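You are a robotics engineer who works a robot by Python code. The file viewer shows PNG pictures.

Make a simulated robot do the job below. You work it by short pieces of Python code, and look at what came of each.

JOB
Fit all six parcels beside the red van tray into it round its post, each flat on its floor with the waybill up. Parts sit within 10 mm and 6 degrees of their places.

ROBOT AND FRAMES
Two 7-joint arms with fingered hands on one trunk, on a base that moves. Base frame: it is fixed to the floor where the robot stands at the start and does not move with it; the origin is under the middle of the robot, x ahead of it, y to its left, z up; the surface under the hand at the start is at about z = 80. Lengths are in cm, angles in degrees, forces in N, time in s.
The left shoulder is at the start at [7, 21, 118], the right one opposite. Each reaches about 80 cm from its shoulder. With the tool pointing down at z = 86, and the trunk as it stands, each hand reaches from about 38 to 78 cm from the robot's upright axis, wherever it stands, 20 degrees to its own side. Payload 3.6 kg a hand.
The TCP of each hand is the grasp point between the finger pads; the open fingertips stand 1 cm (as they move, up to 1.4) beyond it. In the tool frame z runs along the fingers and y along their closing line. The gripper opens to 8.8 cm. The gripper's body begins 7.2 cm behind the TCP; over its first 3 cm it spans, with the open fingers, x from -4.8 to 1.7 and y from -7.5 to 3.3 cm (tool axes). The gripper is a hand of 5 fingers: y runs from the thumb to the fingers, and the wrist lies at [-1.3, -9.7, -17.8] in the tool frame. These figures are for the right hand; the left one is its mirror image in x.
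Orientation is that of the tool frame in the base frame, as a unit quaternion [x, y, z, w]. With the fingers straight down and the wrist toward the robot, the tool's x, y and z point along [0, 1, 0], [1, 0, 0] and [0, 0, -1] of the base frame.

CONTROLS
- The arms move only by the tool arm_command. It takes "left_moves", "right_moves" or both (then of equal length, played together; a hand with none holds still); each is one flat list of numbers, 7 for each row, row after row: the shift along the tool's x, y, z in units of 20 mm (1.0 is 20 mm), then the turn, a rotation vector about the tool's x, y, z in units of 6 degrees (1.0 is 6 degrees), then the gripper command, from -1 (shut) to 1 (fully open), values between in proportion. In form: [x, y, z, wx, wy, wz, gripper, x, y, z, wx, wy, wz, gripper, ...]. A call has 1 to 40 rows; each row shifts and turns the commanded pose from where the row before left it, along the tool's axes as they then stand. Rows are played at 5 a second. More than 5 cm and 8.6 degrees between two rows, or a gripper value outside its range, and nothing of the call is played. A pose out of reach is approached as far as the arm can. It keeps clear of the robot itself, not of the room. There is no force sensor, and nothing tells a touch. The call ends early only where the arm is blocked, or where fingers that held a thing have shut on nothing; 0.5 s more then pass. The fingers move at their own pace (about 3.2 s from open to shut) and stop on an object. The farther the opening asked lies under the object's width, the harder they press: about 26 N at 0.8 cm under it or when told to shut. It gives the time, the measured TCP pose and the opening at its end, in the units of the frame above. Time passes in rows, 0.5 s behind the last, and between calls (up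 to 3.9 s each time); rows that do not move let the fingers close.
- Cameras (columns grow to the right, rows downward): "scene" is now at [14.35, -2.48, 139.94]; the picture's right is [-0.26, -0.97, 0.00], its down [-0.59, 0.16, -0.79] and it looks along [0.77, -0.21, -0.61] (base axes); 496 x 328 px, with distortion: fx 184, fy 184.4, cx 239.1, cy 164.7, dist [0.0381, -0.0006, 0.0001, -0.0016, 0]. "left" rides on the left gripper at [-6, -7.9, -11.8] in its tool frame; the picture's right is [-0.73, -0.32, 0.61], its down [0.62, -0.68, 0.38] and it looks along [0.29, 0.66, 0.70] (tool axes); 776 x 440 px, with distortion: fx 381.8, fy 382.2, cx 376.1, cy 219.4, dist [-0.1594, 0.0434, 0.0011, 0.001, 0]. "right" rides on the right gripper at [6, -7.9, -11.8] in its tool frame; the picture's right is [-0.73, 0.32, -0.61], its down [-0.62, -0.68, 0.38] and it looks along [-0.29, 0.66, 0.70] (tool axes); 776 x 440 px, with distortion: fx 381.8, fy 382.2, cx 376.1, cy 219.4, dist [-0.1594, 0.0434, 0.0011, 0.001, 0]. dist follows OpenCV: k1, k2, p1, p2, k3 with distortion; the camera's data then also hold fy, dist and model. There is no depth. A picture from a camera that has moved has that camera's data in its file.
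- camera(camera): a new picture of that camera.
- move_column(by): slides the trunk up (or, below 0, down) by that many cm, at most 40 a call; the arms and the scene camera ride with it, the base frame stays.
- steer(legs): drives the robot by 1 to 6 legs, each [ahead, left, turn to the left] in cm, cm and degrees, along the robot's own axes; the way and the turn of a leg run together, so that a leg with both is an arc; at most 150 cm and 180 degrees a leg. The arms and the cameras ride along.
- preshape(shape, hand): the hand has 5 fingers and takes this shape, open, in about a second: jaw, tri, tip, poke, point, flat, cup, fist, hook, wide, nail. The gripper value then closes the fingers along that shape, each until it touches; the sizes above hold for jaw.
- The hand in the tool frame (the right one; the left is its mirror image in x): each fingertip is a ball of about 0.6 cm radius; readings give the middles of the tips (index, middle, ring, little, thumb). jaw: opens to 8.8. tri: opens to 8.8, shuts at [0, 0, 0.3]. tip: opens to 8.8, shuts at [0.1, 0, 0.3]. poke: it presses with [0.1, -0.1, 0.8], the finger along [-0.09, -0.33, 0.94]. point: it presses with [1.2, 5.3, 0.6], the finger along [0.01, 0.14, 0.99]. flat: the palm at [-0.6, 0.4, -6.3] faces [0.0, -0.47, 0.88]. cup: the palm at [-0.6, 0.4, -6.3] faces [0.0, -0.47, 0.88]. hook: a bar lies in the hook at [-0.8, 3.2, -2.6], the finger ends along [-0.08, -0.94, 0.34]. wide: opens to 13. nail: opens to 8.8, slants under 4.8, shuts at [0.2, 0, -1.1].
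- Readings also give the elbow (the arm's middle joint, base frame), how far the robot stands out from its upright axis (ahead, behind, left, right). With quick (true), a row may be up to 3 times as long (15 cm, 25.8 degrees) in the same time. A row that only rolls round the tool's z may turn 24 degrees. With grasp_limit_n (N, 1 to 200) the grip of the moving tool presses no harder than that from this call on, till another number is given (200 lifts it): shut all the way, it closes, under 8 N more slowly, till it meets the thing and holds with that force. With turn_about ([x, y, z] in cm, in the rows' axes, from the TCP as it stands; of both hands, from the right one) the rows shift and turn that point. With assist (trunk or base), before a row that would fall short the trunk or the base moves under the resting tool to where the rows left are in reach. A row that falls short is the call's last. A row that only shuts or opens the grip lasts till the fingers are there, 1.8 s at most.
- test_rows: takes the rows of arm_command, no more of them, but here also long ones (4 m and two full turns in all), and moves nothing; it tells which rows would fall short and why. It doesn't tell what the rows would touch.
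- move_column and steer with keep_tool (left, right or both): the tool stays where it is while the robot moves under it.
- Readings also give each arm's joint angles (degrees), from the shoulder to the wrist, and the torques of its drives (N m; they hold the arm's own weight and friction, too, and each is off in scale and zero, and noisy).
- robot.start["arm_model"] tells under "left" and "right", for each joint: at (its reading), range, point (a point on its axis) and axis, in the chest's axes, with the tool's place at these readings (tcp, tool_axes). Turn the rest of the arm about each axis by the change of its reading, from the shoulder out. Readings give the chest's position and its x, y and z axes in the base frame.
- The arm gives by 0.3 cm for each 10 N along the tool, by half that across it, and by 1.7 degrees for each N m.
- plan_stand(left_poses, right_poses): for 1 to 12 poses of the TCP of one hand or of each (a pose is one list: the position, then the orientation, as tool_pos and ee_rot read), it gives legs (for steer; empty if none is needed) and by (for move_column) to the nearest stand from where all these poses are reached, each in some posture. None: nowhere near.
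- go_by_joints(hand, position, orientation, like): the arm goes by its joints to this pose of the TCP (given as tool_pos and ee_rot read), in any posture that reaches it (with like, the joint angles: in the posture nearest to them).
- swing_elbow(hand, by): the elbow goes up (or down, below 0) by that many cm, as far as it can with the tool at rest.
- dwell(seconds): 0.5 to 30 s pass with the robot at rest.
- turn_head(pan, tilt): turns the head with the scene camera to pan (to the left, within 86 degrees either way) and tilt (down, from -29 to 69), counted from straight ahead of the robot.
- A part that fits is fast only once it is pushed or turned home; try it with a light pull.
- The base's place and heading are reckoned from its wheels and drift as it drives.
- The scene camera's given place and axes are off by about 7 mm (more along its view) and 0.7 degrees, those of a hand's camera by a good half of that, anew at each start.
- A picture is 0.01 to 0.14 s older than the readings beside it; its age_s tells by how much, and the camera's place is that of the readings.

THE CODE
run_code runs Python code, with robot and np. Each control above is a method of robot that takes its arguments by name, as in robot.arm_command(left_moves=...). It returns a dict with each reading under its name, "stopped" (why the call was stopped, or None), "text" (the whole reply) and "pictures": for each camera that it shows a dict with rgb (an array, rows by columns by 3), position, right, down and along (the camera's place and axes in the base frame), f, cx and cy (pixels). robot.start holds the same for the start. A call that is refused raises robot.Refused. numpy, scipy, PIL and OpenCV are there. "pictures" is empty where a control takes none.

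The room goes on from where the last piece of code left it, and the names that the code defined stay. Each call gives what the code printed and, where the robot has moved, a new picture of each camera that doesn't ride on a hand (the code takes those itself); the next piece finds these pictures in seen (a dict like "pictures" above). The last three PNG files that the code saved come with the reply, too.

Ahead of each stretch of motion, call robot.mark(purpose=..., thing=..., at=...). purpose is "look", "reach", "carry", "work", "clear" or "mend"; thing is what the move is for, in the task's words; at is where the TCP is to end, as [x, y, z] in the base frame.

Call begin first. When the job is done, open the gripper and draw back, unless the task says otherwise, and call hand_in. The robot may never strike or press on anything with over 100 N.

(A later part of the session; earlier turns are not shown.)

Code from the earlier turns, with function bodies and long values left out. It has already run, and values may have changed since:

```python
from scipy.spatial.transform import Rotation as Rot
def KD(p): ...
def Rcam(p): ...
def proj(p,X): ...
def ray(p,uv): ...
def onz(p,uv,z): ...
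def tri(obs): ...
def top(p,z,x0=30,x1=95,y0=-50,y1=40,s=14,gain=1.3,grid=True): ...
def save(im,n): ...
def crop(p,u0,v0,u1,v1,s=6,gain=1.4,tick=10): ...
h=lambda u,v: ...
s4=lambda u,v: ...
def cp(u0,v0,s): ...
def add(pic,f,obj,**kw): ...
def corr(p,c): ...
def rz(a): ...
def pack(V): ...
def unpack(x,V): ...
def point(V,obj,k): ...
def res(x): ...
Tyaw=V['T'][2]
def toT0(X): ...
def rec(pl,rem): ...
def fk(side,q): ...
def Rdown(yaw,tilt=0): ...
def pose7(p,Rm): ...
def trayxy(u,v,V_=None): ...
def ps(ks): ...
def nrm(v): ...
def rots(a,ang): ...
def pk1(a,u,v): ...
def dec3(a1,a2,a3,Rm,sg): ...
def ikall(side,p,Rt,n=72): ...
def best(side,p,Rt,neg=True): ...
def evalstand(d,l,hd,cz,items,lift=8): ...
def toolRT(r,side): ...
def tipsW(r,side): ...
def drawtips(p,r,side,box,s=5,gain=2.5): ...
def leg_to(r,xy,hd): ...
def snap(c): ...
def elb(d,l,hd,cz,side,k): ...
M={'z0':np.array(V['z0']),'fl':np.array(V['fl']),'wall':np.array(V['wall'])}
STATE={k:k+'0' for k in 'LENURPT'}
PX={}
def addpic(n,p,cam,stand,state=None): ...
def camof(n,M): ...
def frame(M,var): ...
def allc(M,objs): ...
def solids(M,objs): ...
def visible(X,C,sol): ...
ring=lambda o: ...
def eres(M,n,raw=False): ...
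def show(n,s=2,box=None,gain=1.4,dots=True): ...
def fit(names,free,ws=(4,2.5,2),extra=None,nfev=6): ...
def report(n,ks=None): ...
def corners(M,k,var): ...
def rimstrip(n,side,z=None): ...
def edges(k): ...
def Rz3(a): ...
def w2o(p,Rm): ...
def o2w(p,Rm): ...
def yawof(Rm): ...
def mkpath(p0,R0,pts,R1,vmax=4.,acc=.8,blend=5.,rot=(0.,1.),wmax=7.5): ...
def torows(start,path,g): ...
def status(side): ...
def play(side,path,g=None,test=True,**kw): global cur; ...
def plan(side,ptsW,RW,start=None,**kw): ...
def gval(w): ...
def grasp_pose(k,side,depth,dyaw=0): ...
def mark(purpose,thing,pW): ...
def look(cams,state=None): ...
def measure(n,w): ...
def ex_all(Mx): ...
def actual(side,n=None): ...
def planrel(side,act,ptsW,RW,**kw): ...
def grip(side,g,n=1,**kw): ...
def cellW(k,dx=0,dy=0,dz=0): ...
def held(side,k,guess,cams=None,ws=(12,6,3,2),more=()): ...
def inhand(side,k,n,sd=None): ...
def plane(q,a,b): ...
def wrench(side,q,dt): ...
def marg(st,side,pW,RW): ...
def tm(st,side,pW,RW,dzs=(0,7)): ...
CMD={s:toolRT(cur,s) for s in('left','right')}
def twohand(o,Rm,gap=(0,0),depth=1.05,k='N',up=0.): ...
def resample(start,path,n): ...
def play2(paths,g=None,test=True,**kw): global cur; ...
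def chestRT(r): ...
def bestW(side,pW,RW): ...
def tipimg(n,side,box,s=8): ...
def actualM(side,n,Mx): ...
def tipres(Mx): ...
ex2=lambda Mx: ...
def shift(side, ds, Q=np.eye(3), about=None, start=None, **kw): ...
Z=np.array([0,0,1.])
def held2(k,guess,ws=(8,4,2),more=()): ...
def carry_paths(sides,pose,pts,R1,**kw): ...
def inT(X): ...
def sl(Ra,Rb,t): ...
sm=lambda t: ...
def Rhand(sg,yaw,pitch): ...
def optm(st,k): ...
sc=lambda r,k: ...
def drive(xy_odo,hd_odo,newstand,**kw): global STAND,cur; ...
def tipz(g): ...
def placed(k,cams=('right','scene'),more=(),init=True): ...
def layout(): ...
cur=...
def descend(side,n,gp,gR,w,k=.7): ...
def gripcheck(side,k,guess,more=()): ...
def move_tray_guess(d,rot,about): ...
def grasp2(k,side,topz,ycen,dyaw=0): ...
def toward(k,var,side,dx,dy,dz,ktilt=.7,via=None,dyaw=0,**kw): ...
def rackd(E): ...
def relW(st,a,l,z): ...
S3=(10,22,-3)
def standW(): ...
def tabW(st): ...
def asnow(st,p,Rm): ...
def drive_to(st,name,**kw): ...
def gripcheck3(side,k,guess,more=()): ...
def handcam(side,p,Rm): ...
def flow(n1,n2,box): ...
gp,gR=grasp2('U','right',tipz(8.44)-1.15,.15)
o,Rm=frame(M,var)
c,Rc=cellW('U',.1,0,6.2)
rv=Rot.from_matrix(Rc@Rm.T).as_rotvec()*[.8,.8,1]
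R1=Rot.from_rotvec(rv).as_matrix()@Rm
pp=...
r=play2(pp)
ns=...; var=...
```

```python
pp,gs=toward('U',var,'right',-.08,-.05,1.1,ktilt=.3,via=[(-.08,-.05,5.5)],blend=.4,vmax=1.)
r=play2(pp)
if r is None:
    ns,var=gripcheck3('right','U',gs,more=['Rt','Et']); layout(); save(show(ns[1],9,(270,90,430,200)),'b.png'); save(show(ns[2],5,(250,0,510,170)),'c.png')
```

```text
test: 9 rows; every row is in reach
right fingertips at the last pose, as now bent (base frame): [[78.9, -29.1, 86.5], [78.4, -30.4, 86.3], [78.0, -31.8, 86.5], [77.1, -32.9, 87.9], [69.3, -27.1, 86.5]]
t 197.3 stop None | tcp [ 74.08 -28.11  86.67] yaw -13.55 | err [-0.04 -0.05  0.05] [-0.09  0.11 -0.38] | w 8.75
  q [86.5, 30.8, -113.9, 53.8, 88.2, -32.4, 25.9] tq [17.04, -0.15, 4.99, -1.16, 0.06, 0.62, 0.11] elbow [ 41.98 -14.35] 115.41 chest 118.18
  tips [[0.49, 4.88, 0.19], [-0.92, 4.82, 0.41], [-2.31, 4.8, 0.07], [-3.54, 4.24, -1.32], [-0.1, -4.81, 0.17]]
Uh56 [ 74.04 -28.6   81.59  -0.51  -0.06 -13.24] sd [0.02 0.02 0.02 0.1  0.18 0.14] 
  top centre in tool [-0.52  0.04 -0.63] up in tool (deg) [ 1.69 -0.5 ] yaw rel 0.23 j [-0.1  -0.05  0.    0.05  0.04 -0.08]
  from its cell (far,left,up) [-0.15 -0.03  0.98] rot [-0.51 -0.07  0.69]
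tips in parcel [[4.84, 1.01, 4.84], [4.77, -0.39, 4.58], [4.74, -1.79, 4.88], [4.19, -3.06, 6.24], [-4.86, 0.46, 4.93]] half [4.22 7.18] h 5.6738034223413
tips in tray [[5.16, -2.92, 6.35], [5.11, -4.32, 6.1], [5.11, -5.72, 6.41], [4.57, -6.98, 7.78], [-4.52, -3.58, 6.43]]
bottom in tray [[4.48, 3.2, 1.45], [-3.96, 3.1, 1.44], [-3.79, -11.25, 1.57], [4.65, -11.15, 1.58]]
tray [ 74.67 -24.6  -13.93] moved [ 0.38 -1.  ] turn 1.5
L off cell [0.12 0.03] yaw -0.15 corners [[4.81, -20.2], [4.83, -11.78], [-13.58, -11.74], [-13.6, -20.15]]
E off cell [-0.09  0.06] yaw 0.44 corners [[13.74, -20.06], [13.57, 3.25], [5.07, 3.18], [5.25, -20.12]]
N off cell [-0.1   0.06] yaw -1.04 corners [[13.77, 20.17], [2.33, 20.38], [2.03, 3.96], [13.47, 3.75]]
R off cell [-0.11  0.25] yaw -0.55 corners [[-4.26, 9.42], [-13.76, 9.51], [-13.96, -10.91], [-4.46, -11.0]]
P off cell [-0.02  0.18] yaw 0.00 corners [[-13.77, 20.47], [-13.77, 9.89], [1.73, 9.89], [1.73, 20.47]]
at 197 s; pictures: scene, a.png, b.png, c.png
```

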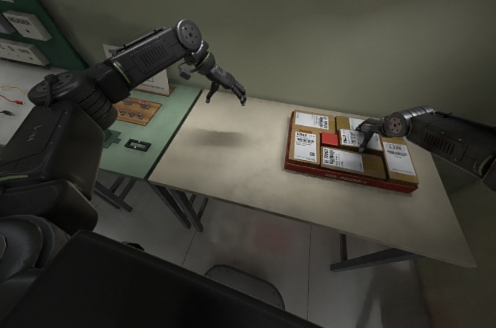

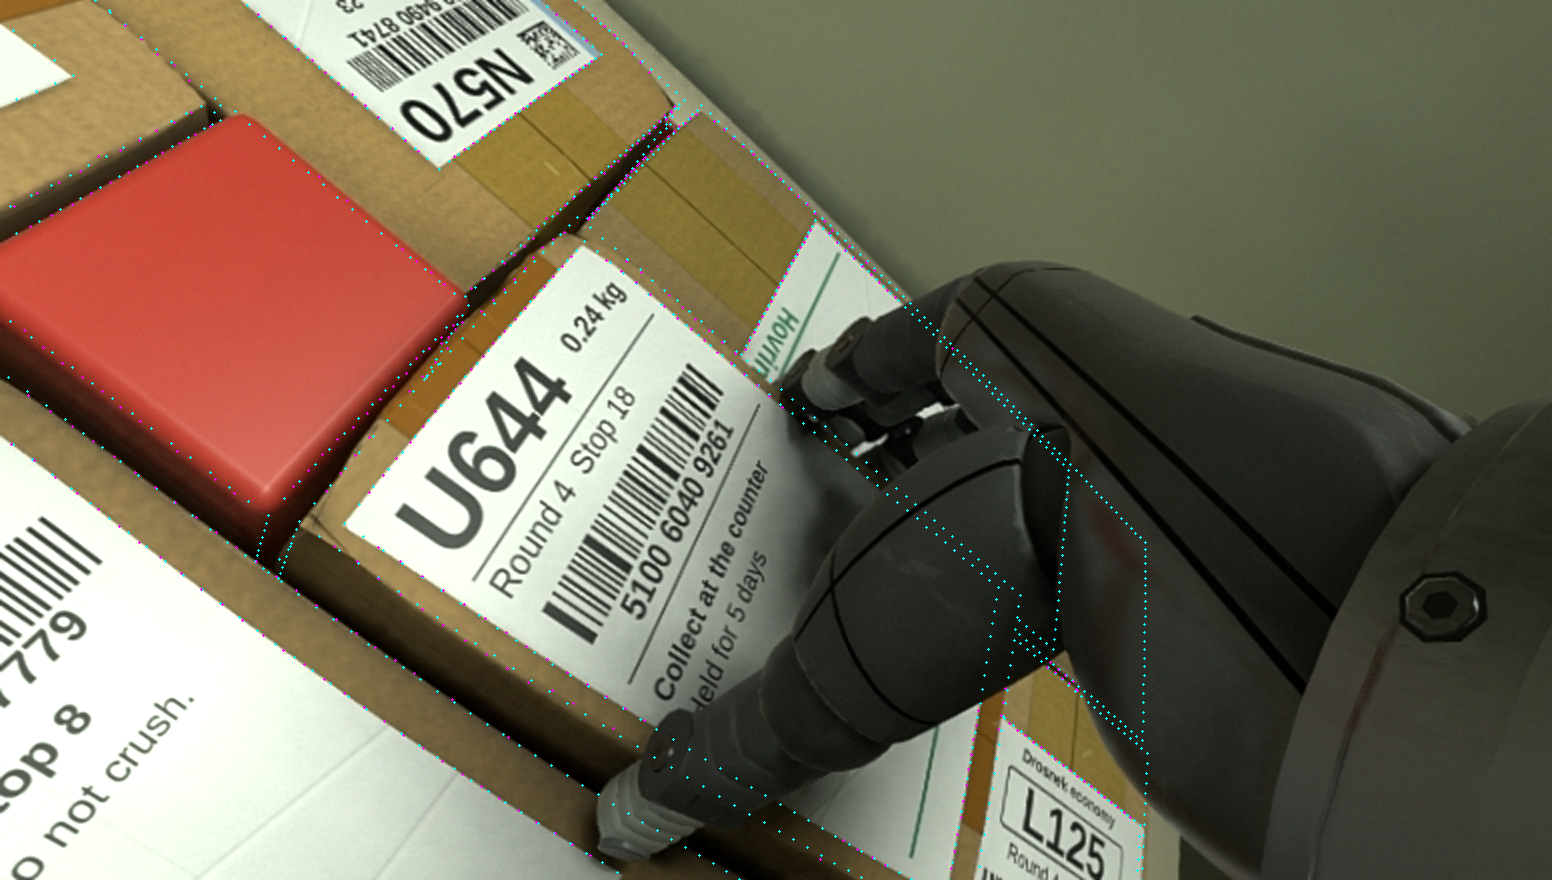

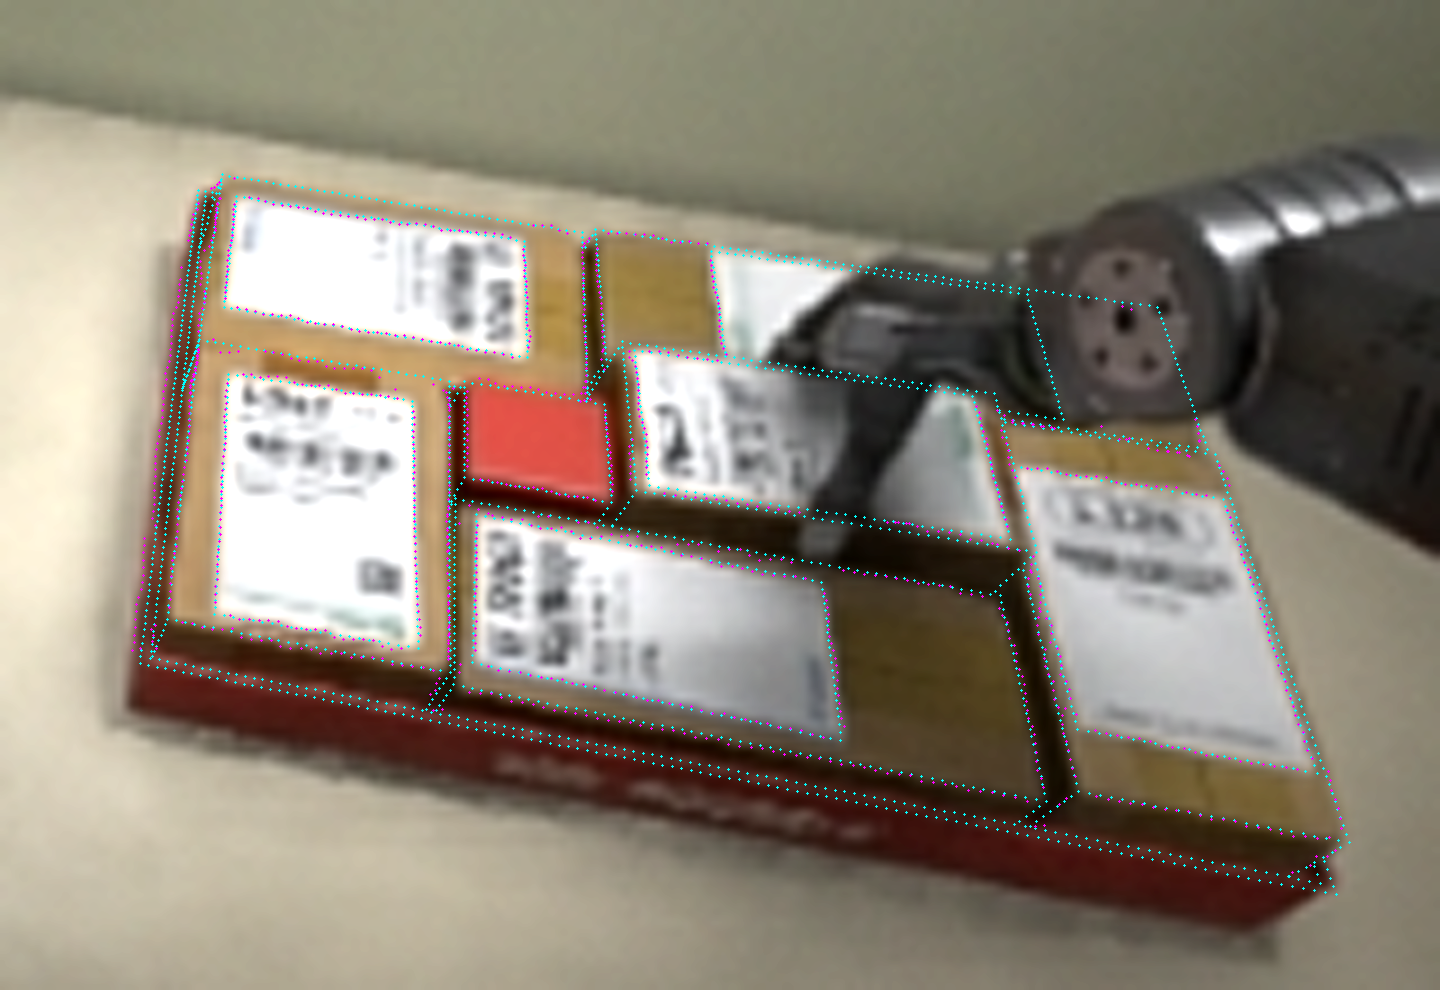

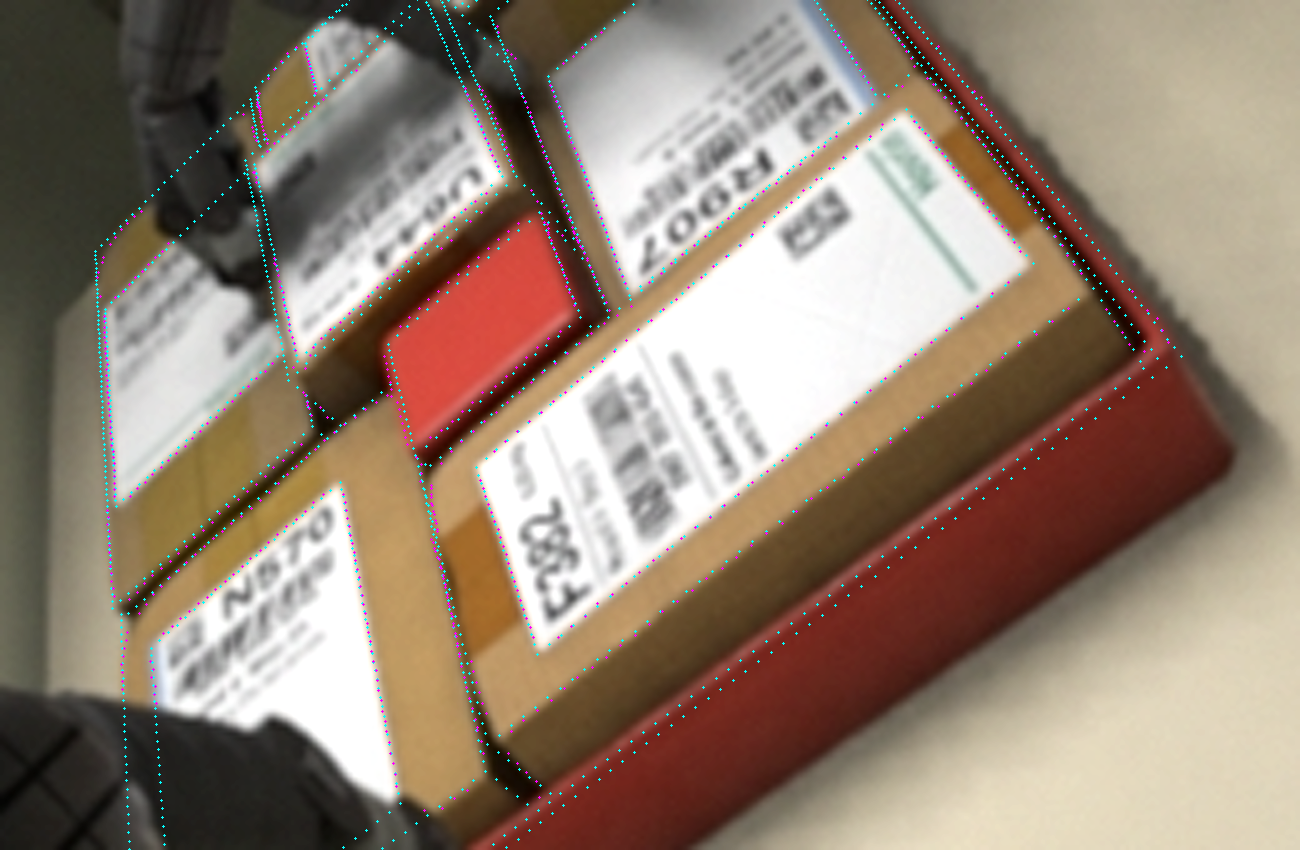

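```python
p,Rm=o2w(*CMD['right']); hp=np.r_[rz(Tyaw)@[64,-19],99]
path=plan('right',[np.r_[p[:2],93],hp],Rdown(Tyaw-3),vmax=2.6,acc=.6,blend=[(3.5,4)],rot=(.3,1))
g=[gval(10.)]*3+[1.]*(len(path)-3)
tr=play2({'right':path},g={'right':g},test='only')
print(marg(S3+(118,),'right',hp,Rdown(Tyaw-3)))
if 'every row is in reach' in tr['text']:
    mark('clear','parcel U644',hp)
    play('right',[CMD['right']]*3,[gval(8.4),gval(8.9),gval(10.)],test=False)
    play2({'right':path},g={'right':g},test=False)
    c,_=cellW('U'); M['Ut']=np.r_[c[:2],M['T1'][2]]; STATE['U']='Ut'
    ns=look(['right','scene','left']); fr=['Ut','Rt','Et','Lt','Nt','Pt']; g0={v:M[v].copy() for v in fr}
    fit(ns,fr,ws=(6,3,2),extra=lambda Mx:np.concatenate([(Mx[v]-g0[v])/[.3,.3,1] for v in fr])); layout()
    save(show(ns[0]),'a.png'); save(show(ns[1],9,(270,90,430,200)),'b.png'); save(show(ns[2],5,(250,0,510,220)),'c.png')
```

```text
test: 14 rows; every row is in reach
right fingertips at the last pose, as now bent (base frame): [[61.1, -36.6, 98.8], [60.6, -37.9, 98.6], [60.1, -39.3, 99.0], [59.1, -40.3, 100.3], [51.7, -34.0, 98.8]]
(np.float64(31.310892371511002), array([ 108.57,   70.63, -115.69,   97.66,   75.13,  -48.82,   34.09]), array([ 26.48, -27.99, 120.91]))
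t 199.6 stop None | tcp [ 74.05 -28.06  86.71] yaw -12.91 | err [-0.07 -0.    0.09] [ 0.14 -0.    0.26] | w 10.0
  q [86.3, 30.8, -113.6, 53.6, 88.7, -32.5, 24.7] tq [16.06, 0.35, 4.53, -0.71, 0.03, 0.34, 0.05] elbow [ 41.89 -14.53] 114.96 chest 118.18
  tips [[0.47, 5.52, -0.12], [-0.98, 5.62, -0.04], [-2.41, 5.58, -0.28], [-3.59, 5.32, -1.95], [0.0, -5.64, -0.25]]
t 202.8 stop None | tcp [ 56.36 -35.53  99.07] yaw -18.55 | err [-0.27 -0.16  0.07] [ 0.11 -0.35 -0.09] | w 12.86
  q [111.6, 70.5, -118.8, 99.1, 75.1, -47.9, 35.1] tq [10.57, -3.28, 6.57, 0.06, -0.03, 0.22, 0.03] elbow [ 25.52 -28.02] 121.2 chest 118.04
  tips [[0.48, 6.97, -1.13], [-0.98, 7.06, -1.02], [-2.25, 7.1, -1.47], [-3.81, 6.42, -3.03], [0.02, -7.12, -1.21]]
tray [ 74.67 -24.6  -13.93] moved [ 0.38 -1.  ] turn 1.5
L off cell [0.05 0.12] yaw -0.31 corners [[4.73, -20.14], [4.78, -11.72], [-13.64, -11.62], [-13.68, -20.04]]
E off cell [-0.1  0.2] yaw 0.33 corners [[13.71, -19.93], [13.58, 3.37], [5.09, 3.33], [5.22, -19.98]]
N off cell [-0.18  0.09] yaw -1.19 corners [[13.71, 20.19], [2.27, 20.42], [1.93, 4.0], [13.37, 3.77]]
U off cell [-0.47  0.13] yaw 0.26 corners [[4.22, 3.32], [-4.22, 3.29], [-4.16, -11.07], [4.28, -11.03]]
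R off cell [-0.26  0.23] yaw -0.48 corners [[-4.42, 9.4], [-13.92, 9.48], [-14.09, -10.94], [-4.59, -11.02]]
P off cell [-0.1   0.18] yaw -0.06 corners [[-13.84, 20.48], [-13.85, 9.9], [1.65, 9.89], [1.66, 20.46]]
at 203 s; pictures: scene, a.png, b.png, c.png
```

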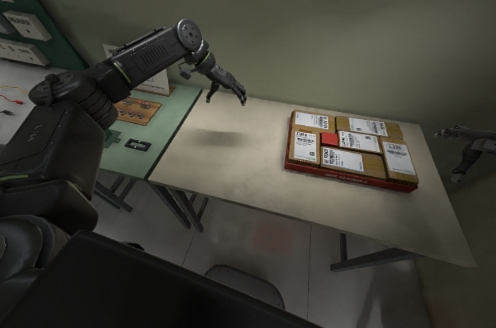

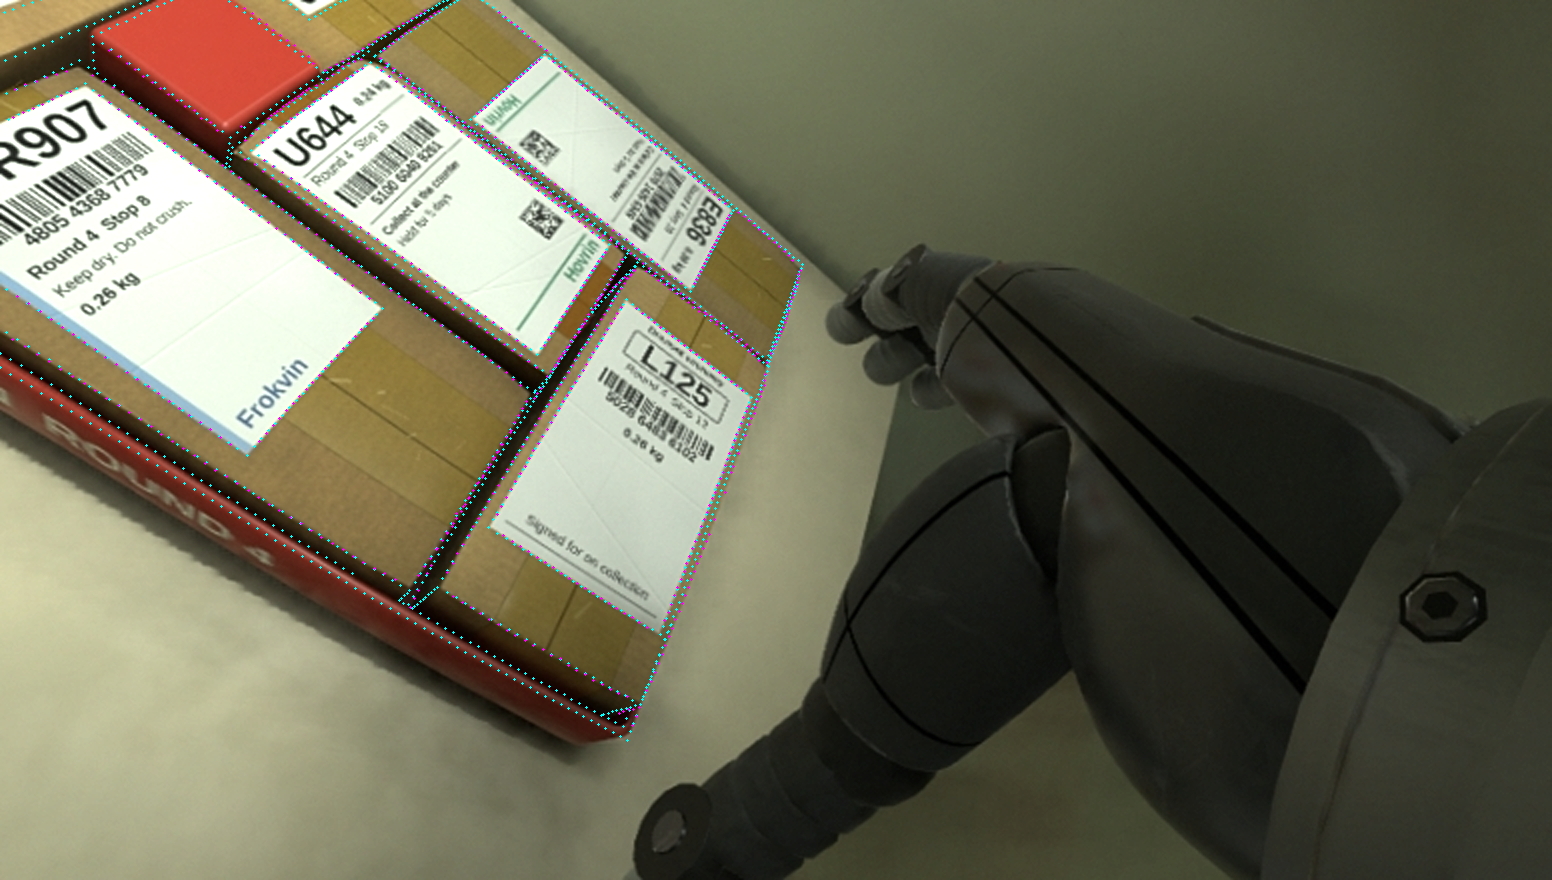

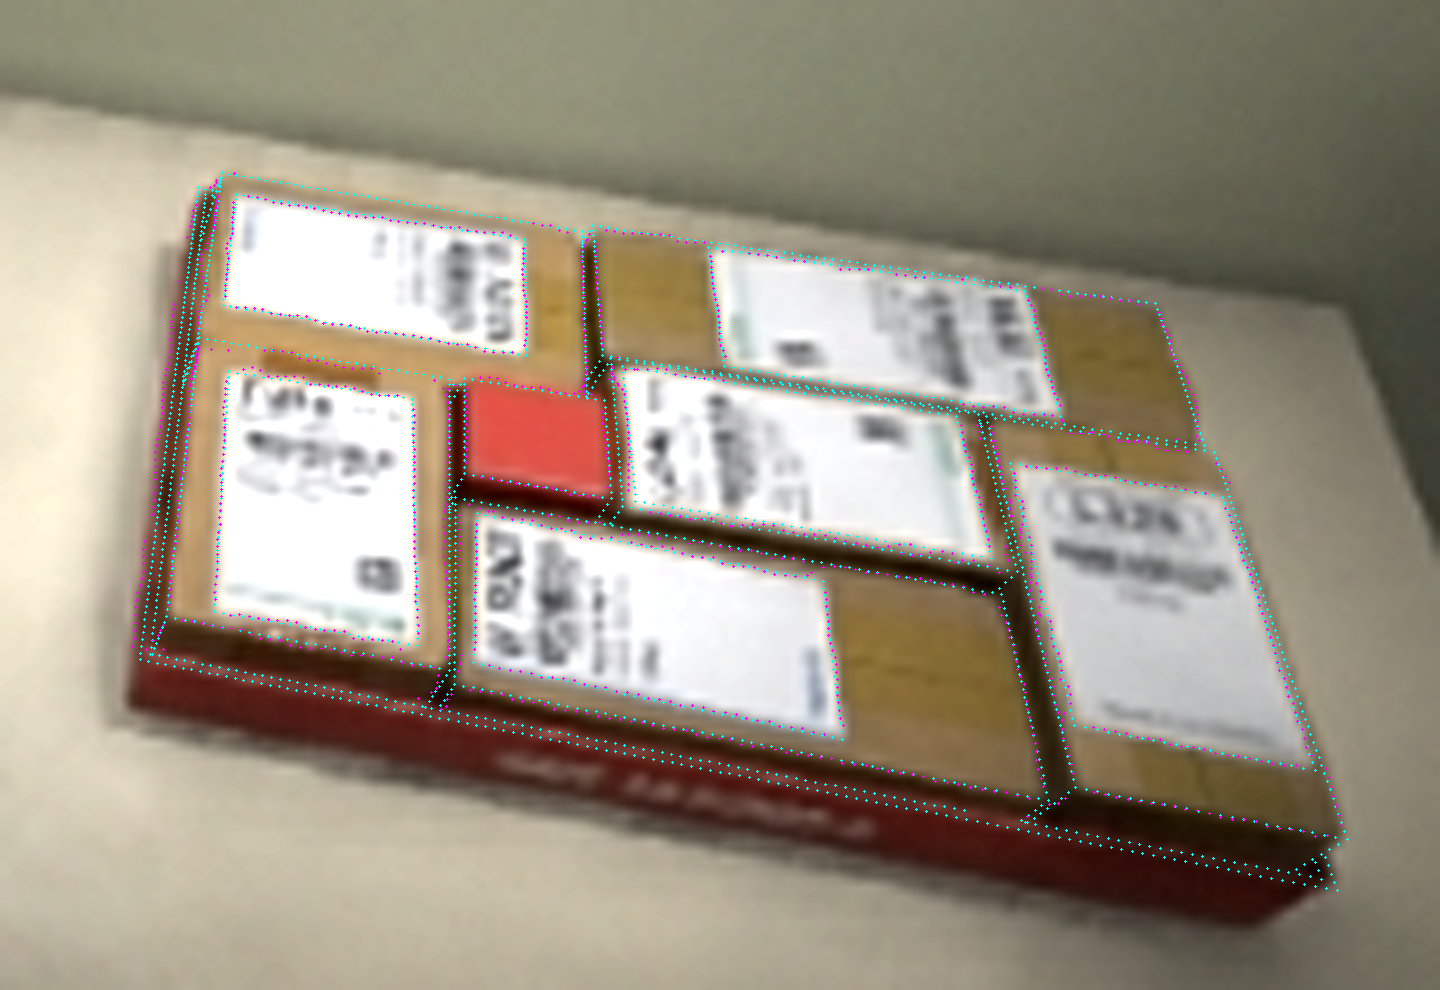

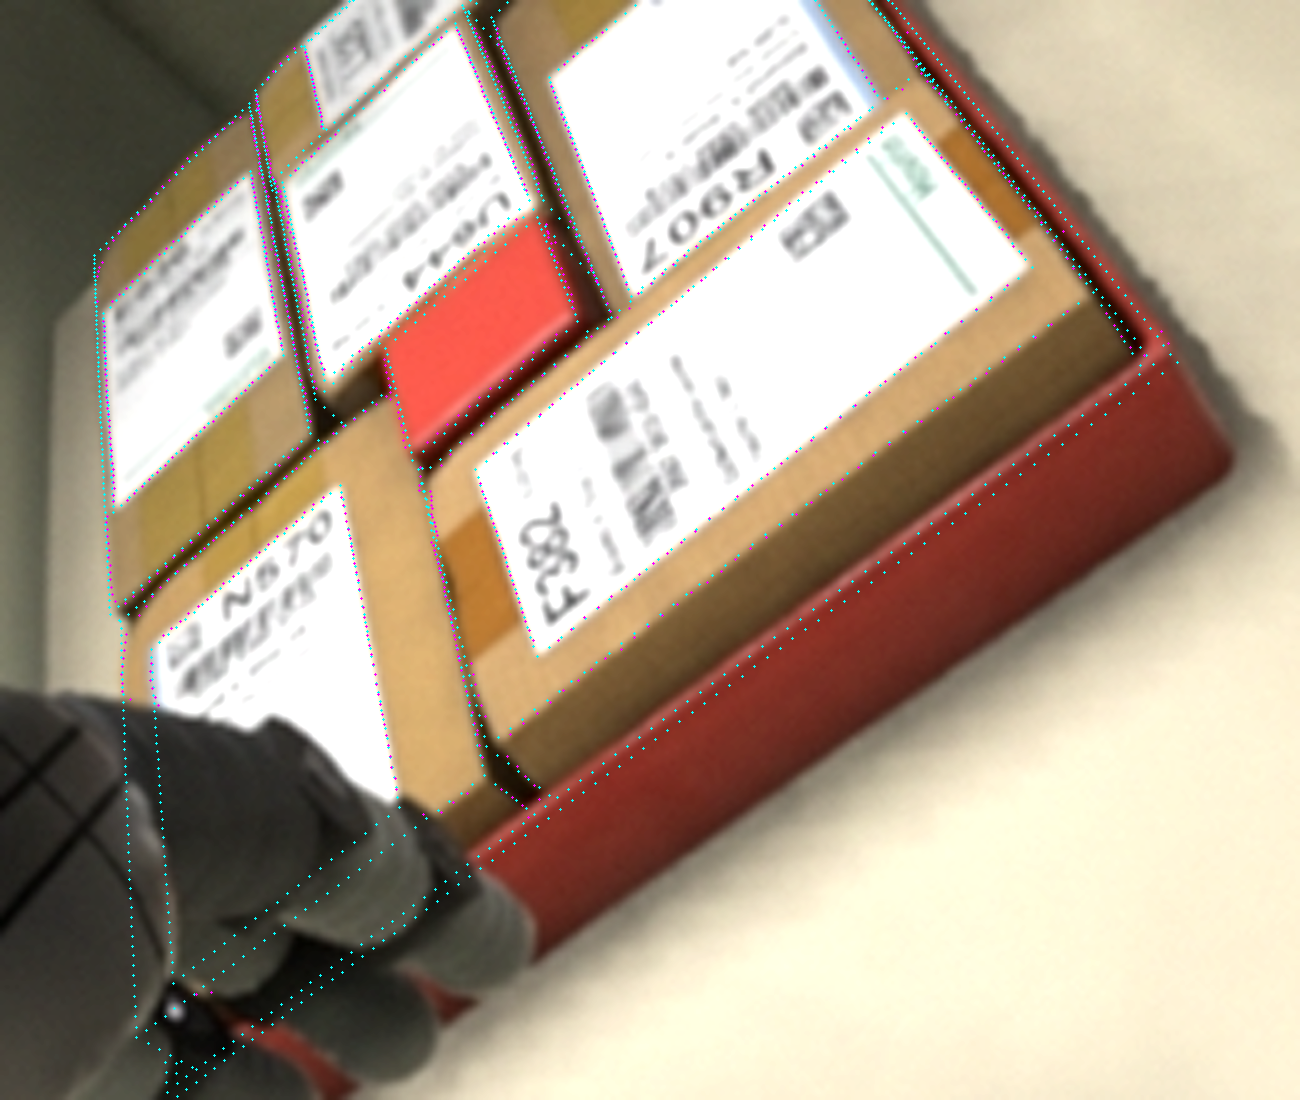

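```python
nf=look(['right','scene','left']); fr=[]
for k in 'NEPLRU':
    o,Rm=frame(M,STATE[k]); v=k+'hF'; M[v]=np.r_[o,Rot.from_matrix(Rm).as_euler('xyz',degrees=True)]; fr.append(v)
    for n in nf: PX[n]['objs'][k]=v
g0={v:M[v].copy() for v in fr}
fit(nf,fr,ws=(3,2),extra=lambda Mx:np.concatenate([(Mx[v]-g0[v])/[1,1,1,5,5,5] for v in fr]))
for k in 'NEPLRU':
    o,Rm=frame(M,k+'hF'); c,Rc=cellW(k); RT=frame(M,'T1')[1]
    print(k,'off (far,left,up)',(RT.T@(o-c)).round(2),'rot',np.degrees(RT.T@Rot.from_matrix(Rm@Rc.T).as_rotvec()).round(1))
print(cur['left_width'],cur['right_width'],cur['left_tool_pos'],cur['right_tool_pos'])
from PIL import Image
Image.fromarray(PX[nf[1]]['p']['rgb']).crop((250,80,450,220)).resize((1400,980),Image.BICUBIC).save('b.png')
```

```text
N off (far,left,up) [-0.09  0.03 -0.16] rot [-0.4  0.  -1.3]
E off (far,left,up) [-0.01  0.08 -0.16] rot [-0.4  0.1 -0. ]
P off (far,left,up) [-0.02  0.17 -0.15] rot [-0.2  0.1 -0.1]
L off (far,left,up) [ 0.11  0.04 -0.13] rot [-0.   0.1 -0.3]
R off (far,left,up) [-0.16  0.13 -0.21] rot [-0.2  0.  -0.5]
U off (far,left,up) [-0.35  0.02 -0.22] rot [-0.3 -0.1  0.2]
10.71 12.86 [80.62, 19.97, 98.19] [56.21, -35.57, 99.07]
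at 203 s; pictures: b.png
```

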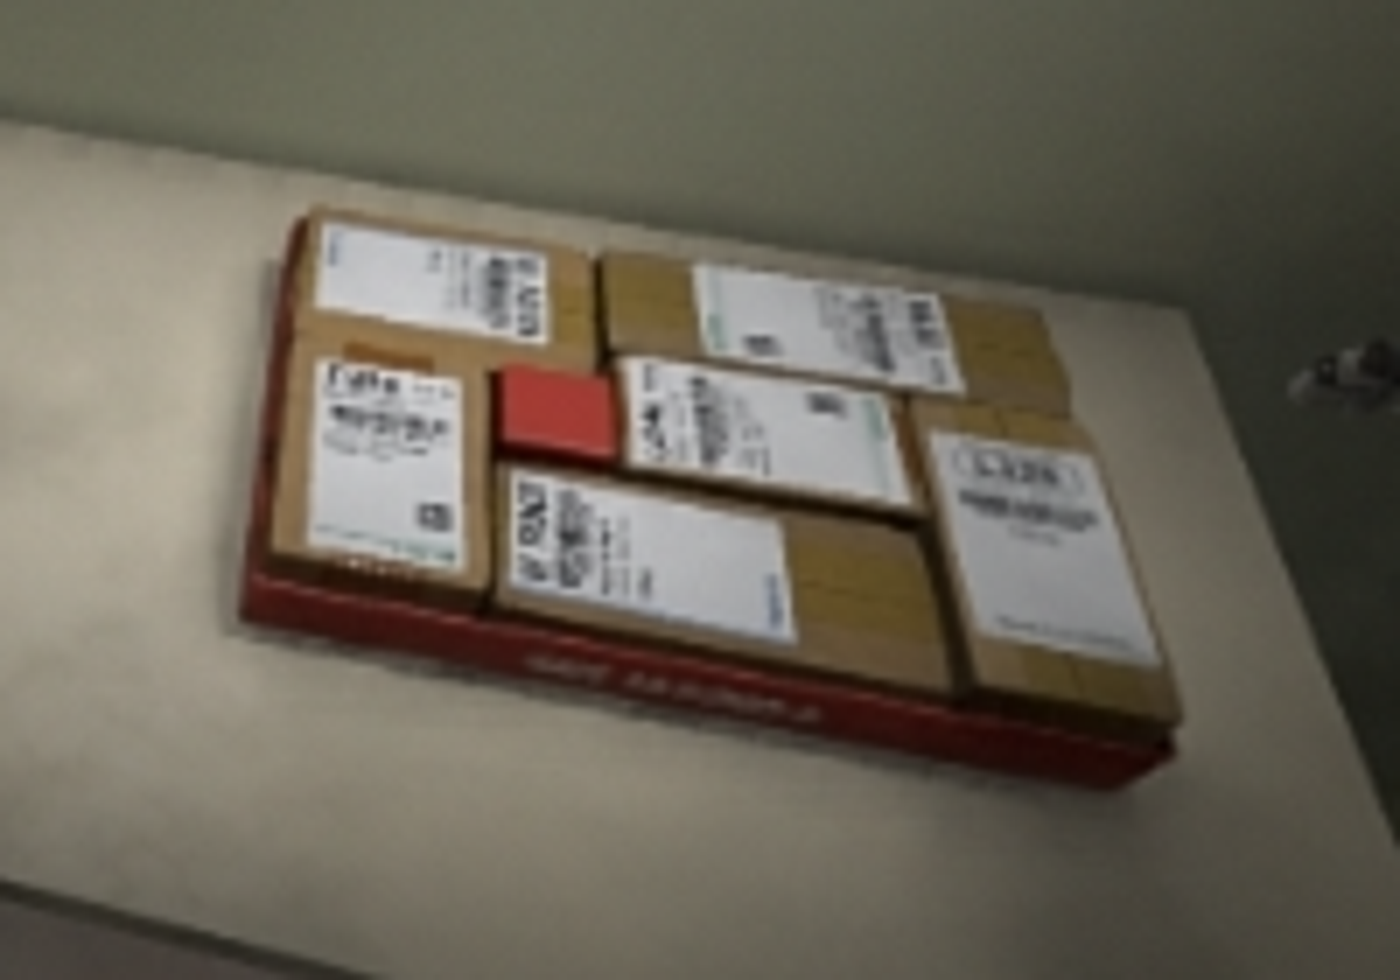

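Request:
hand_in()

```text
Handed in.
```

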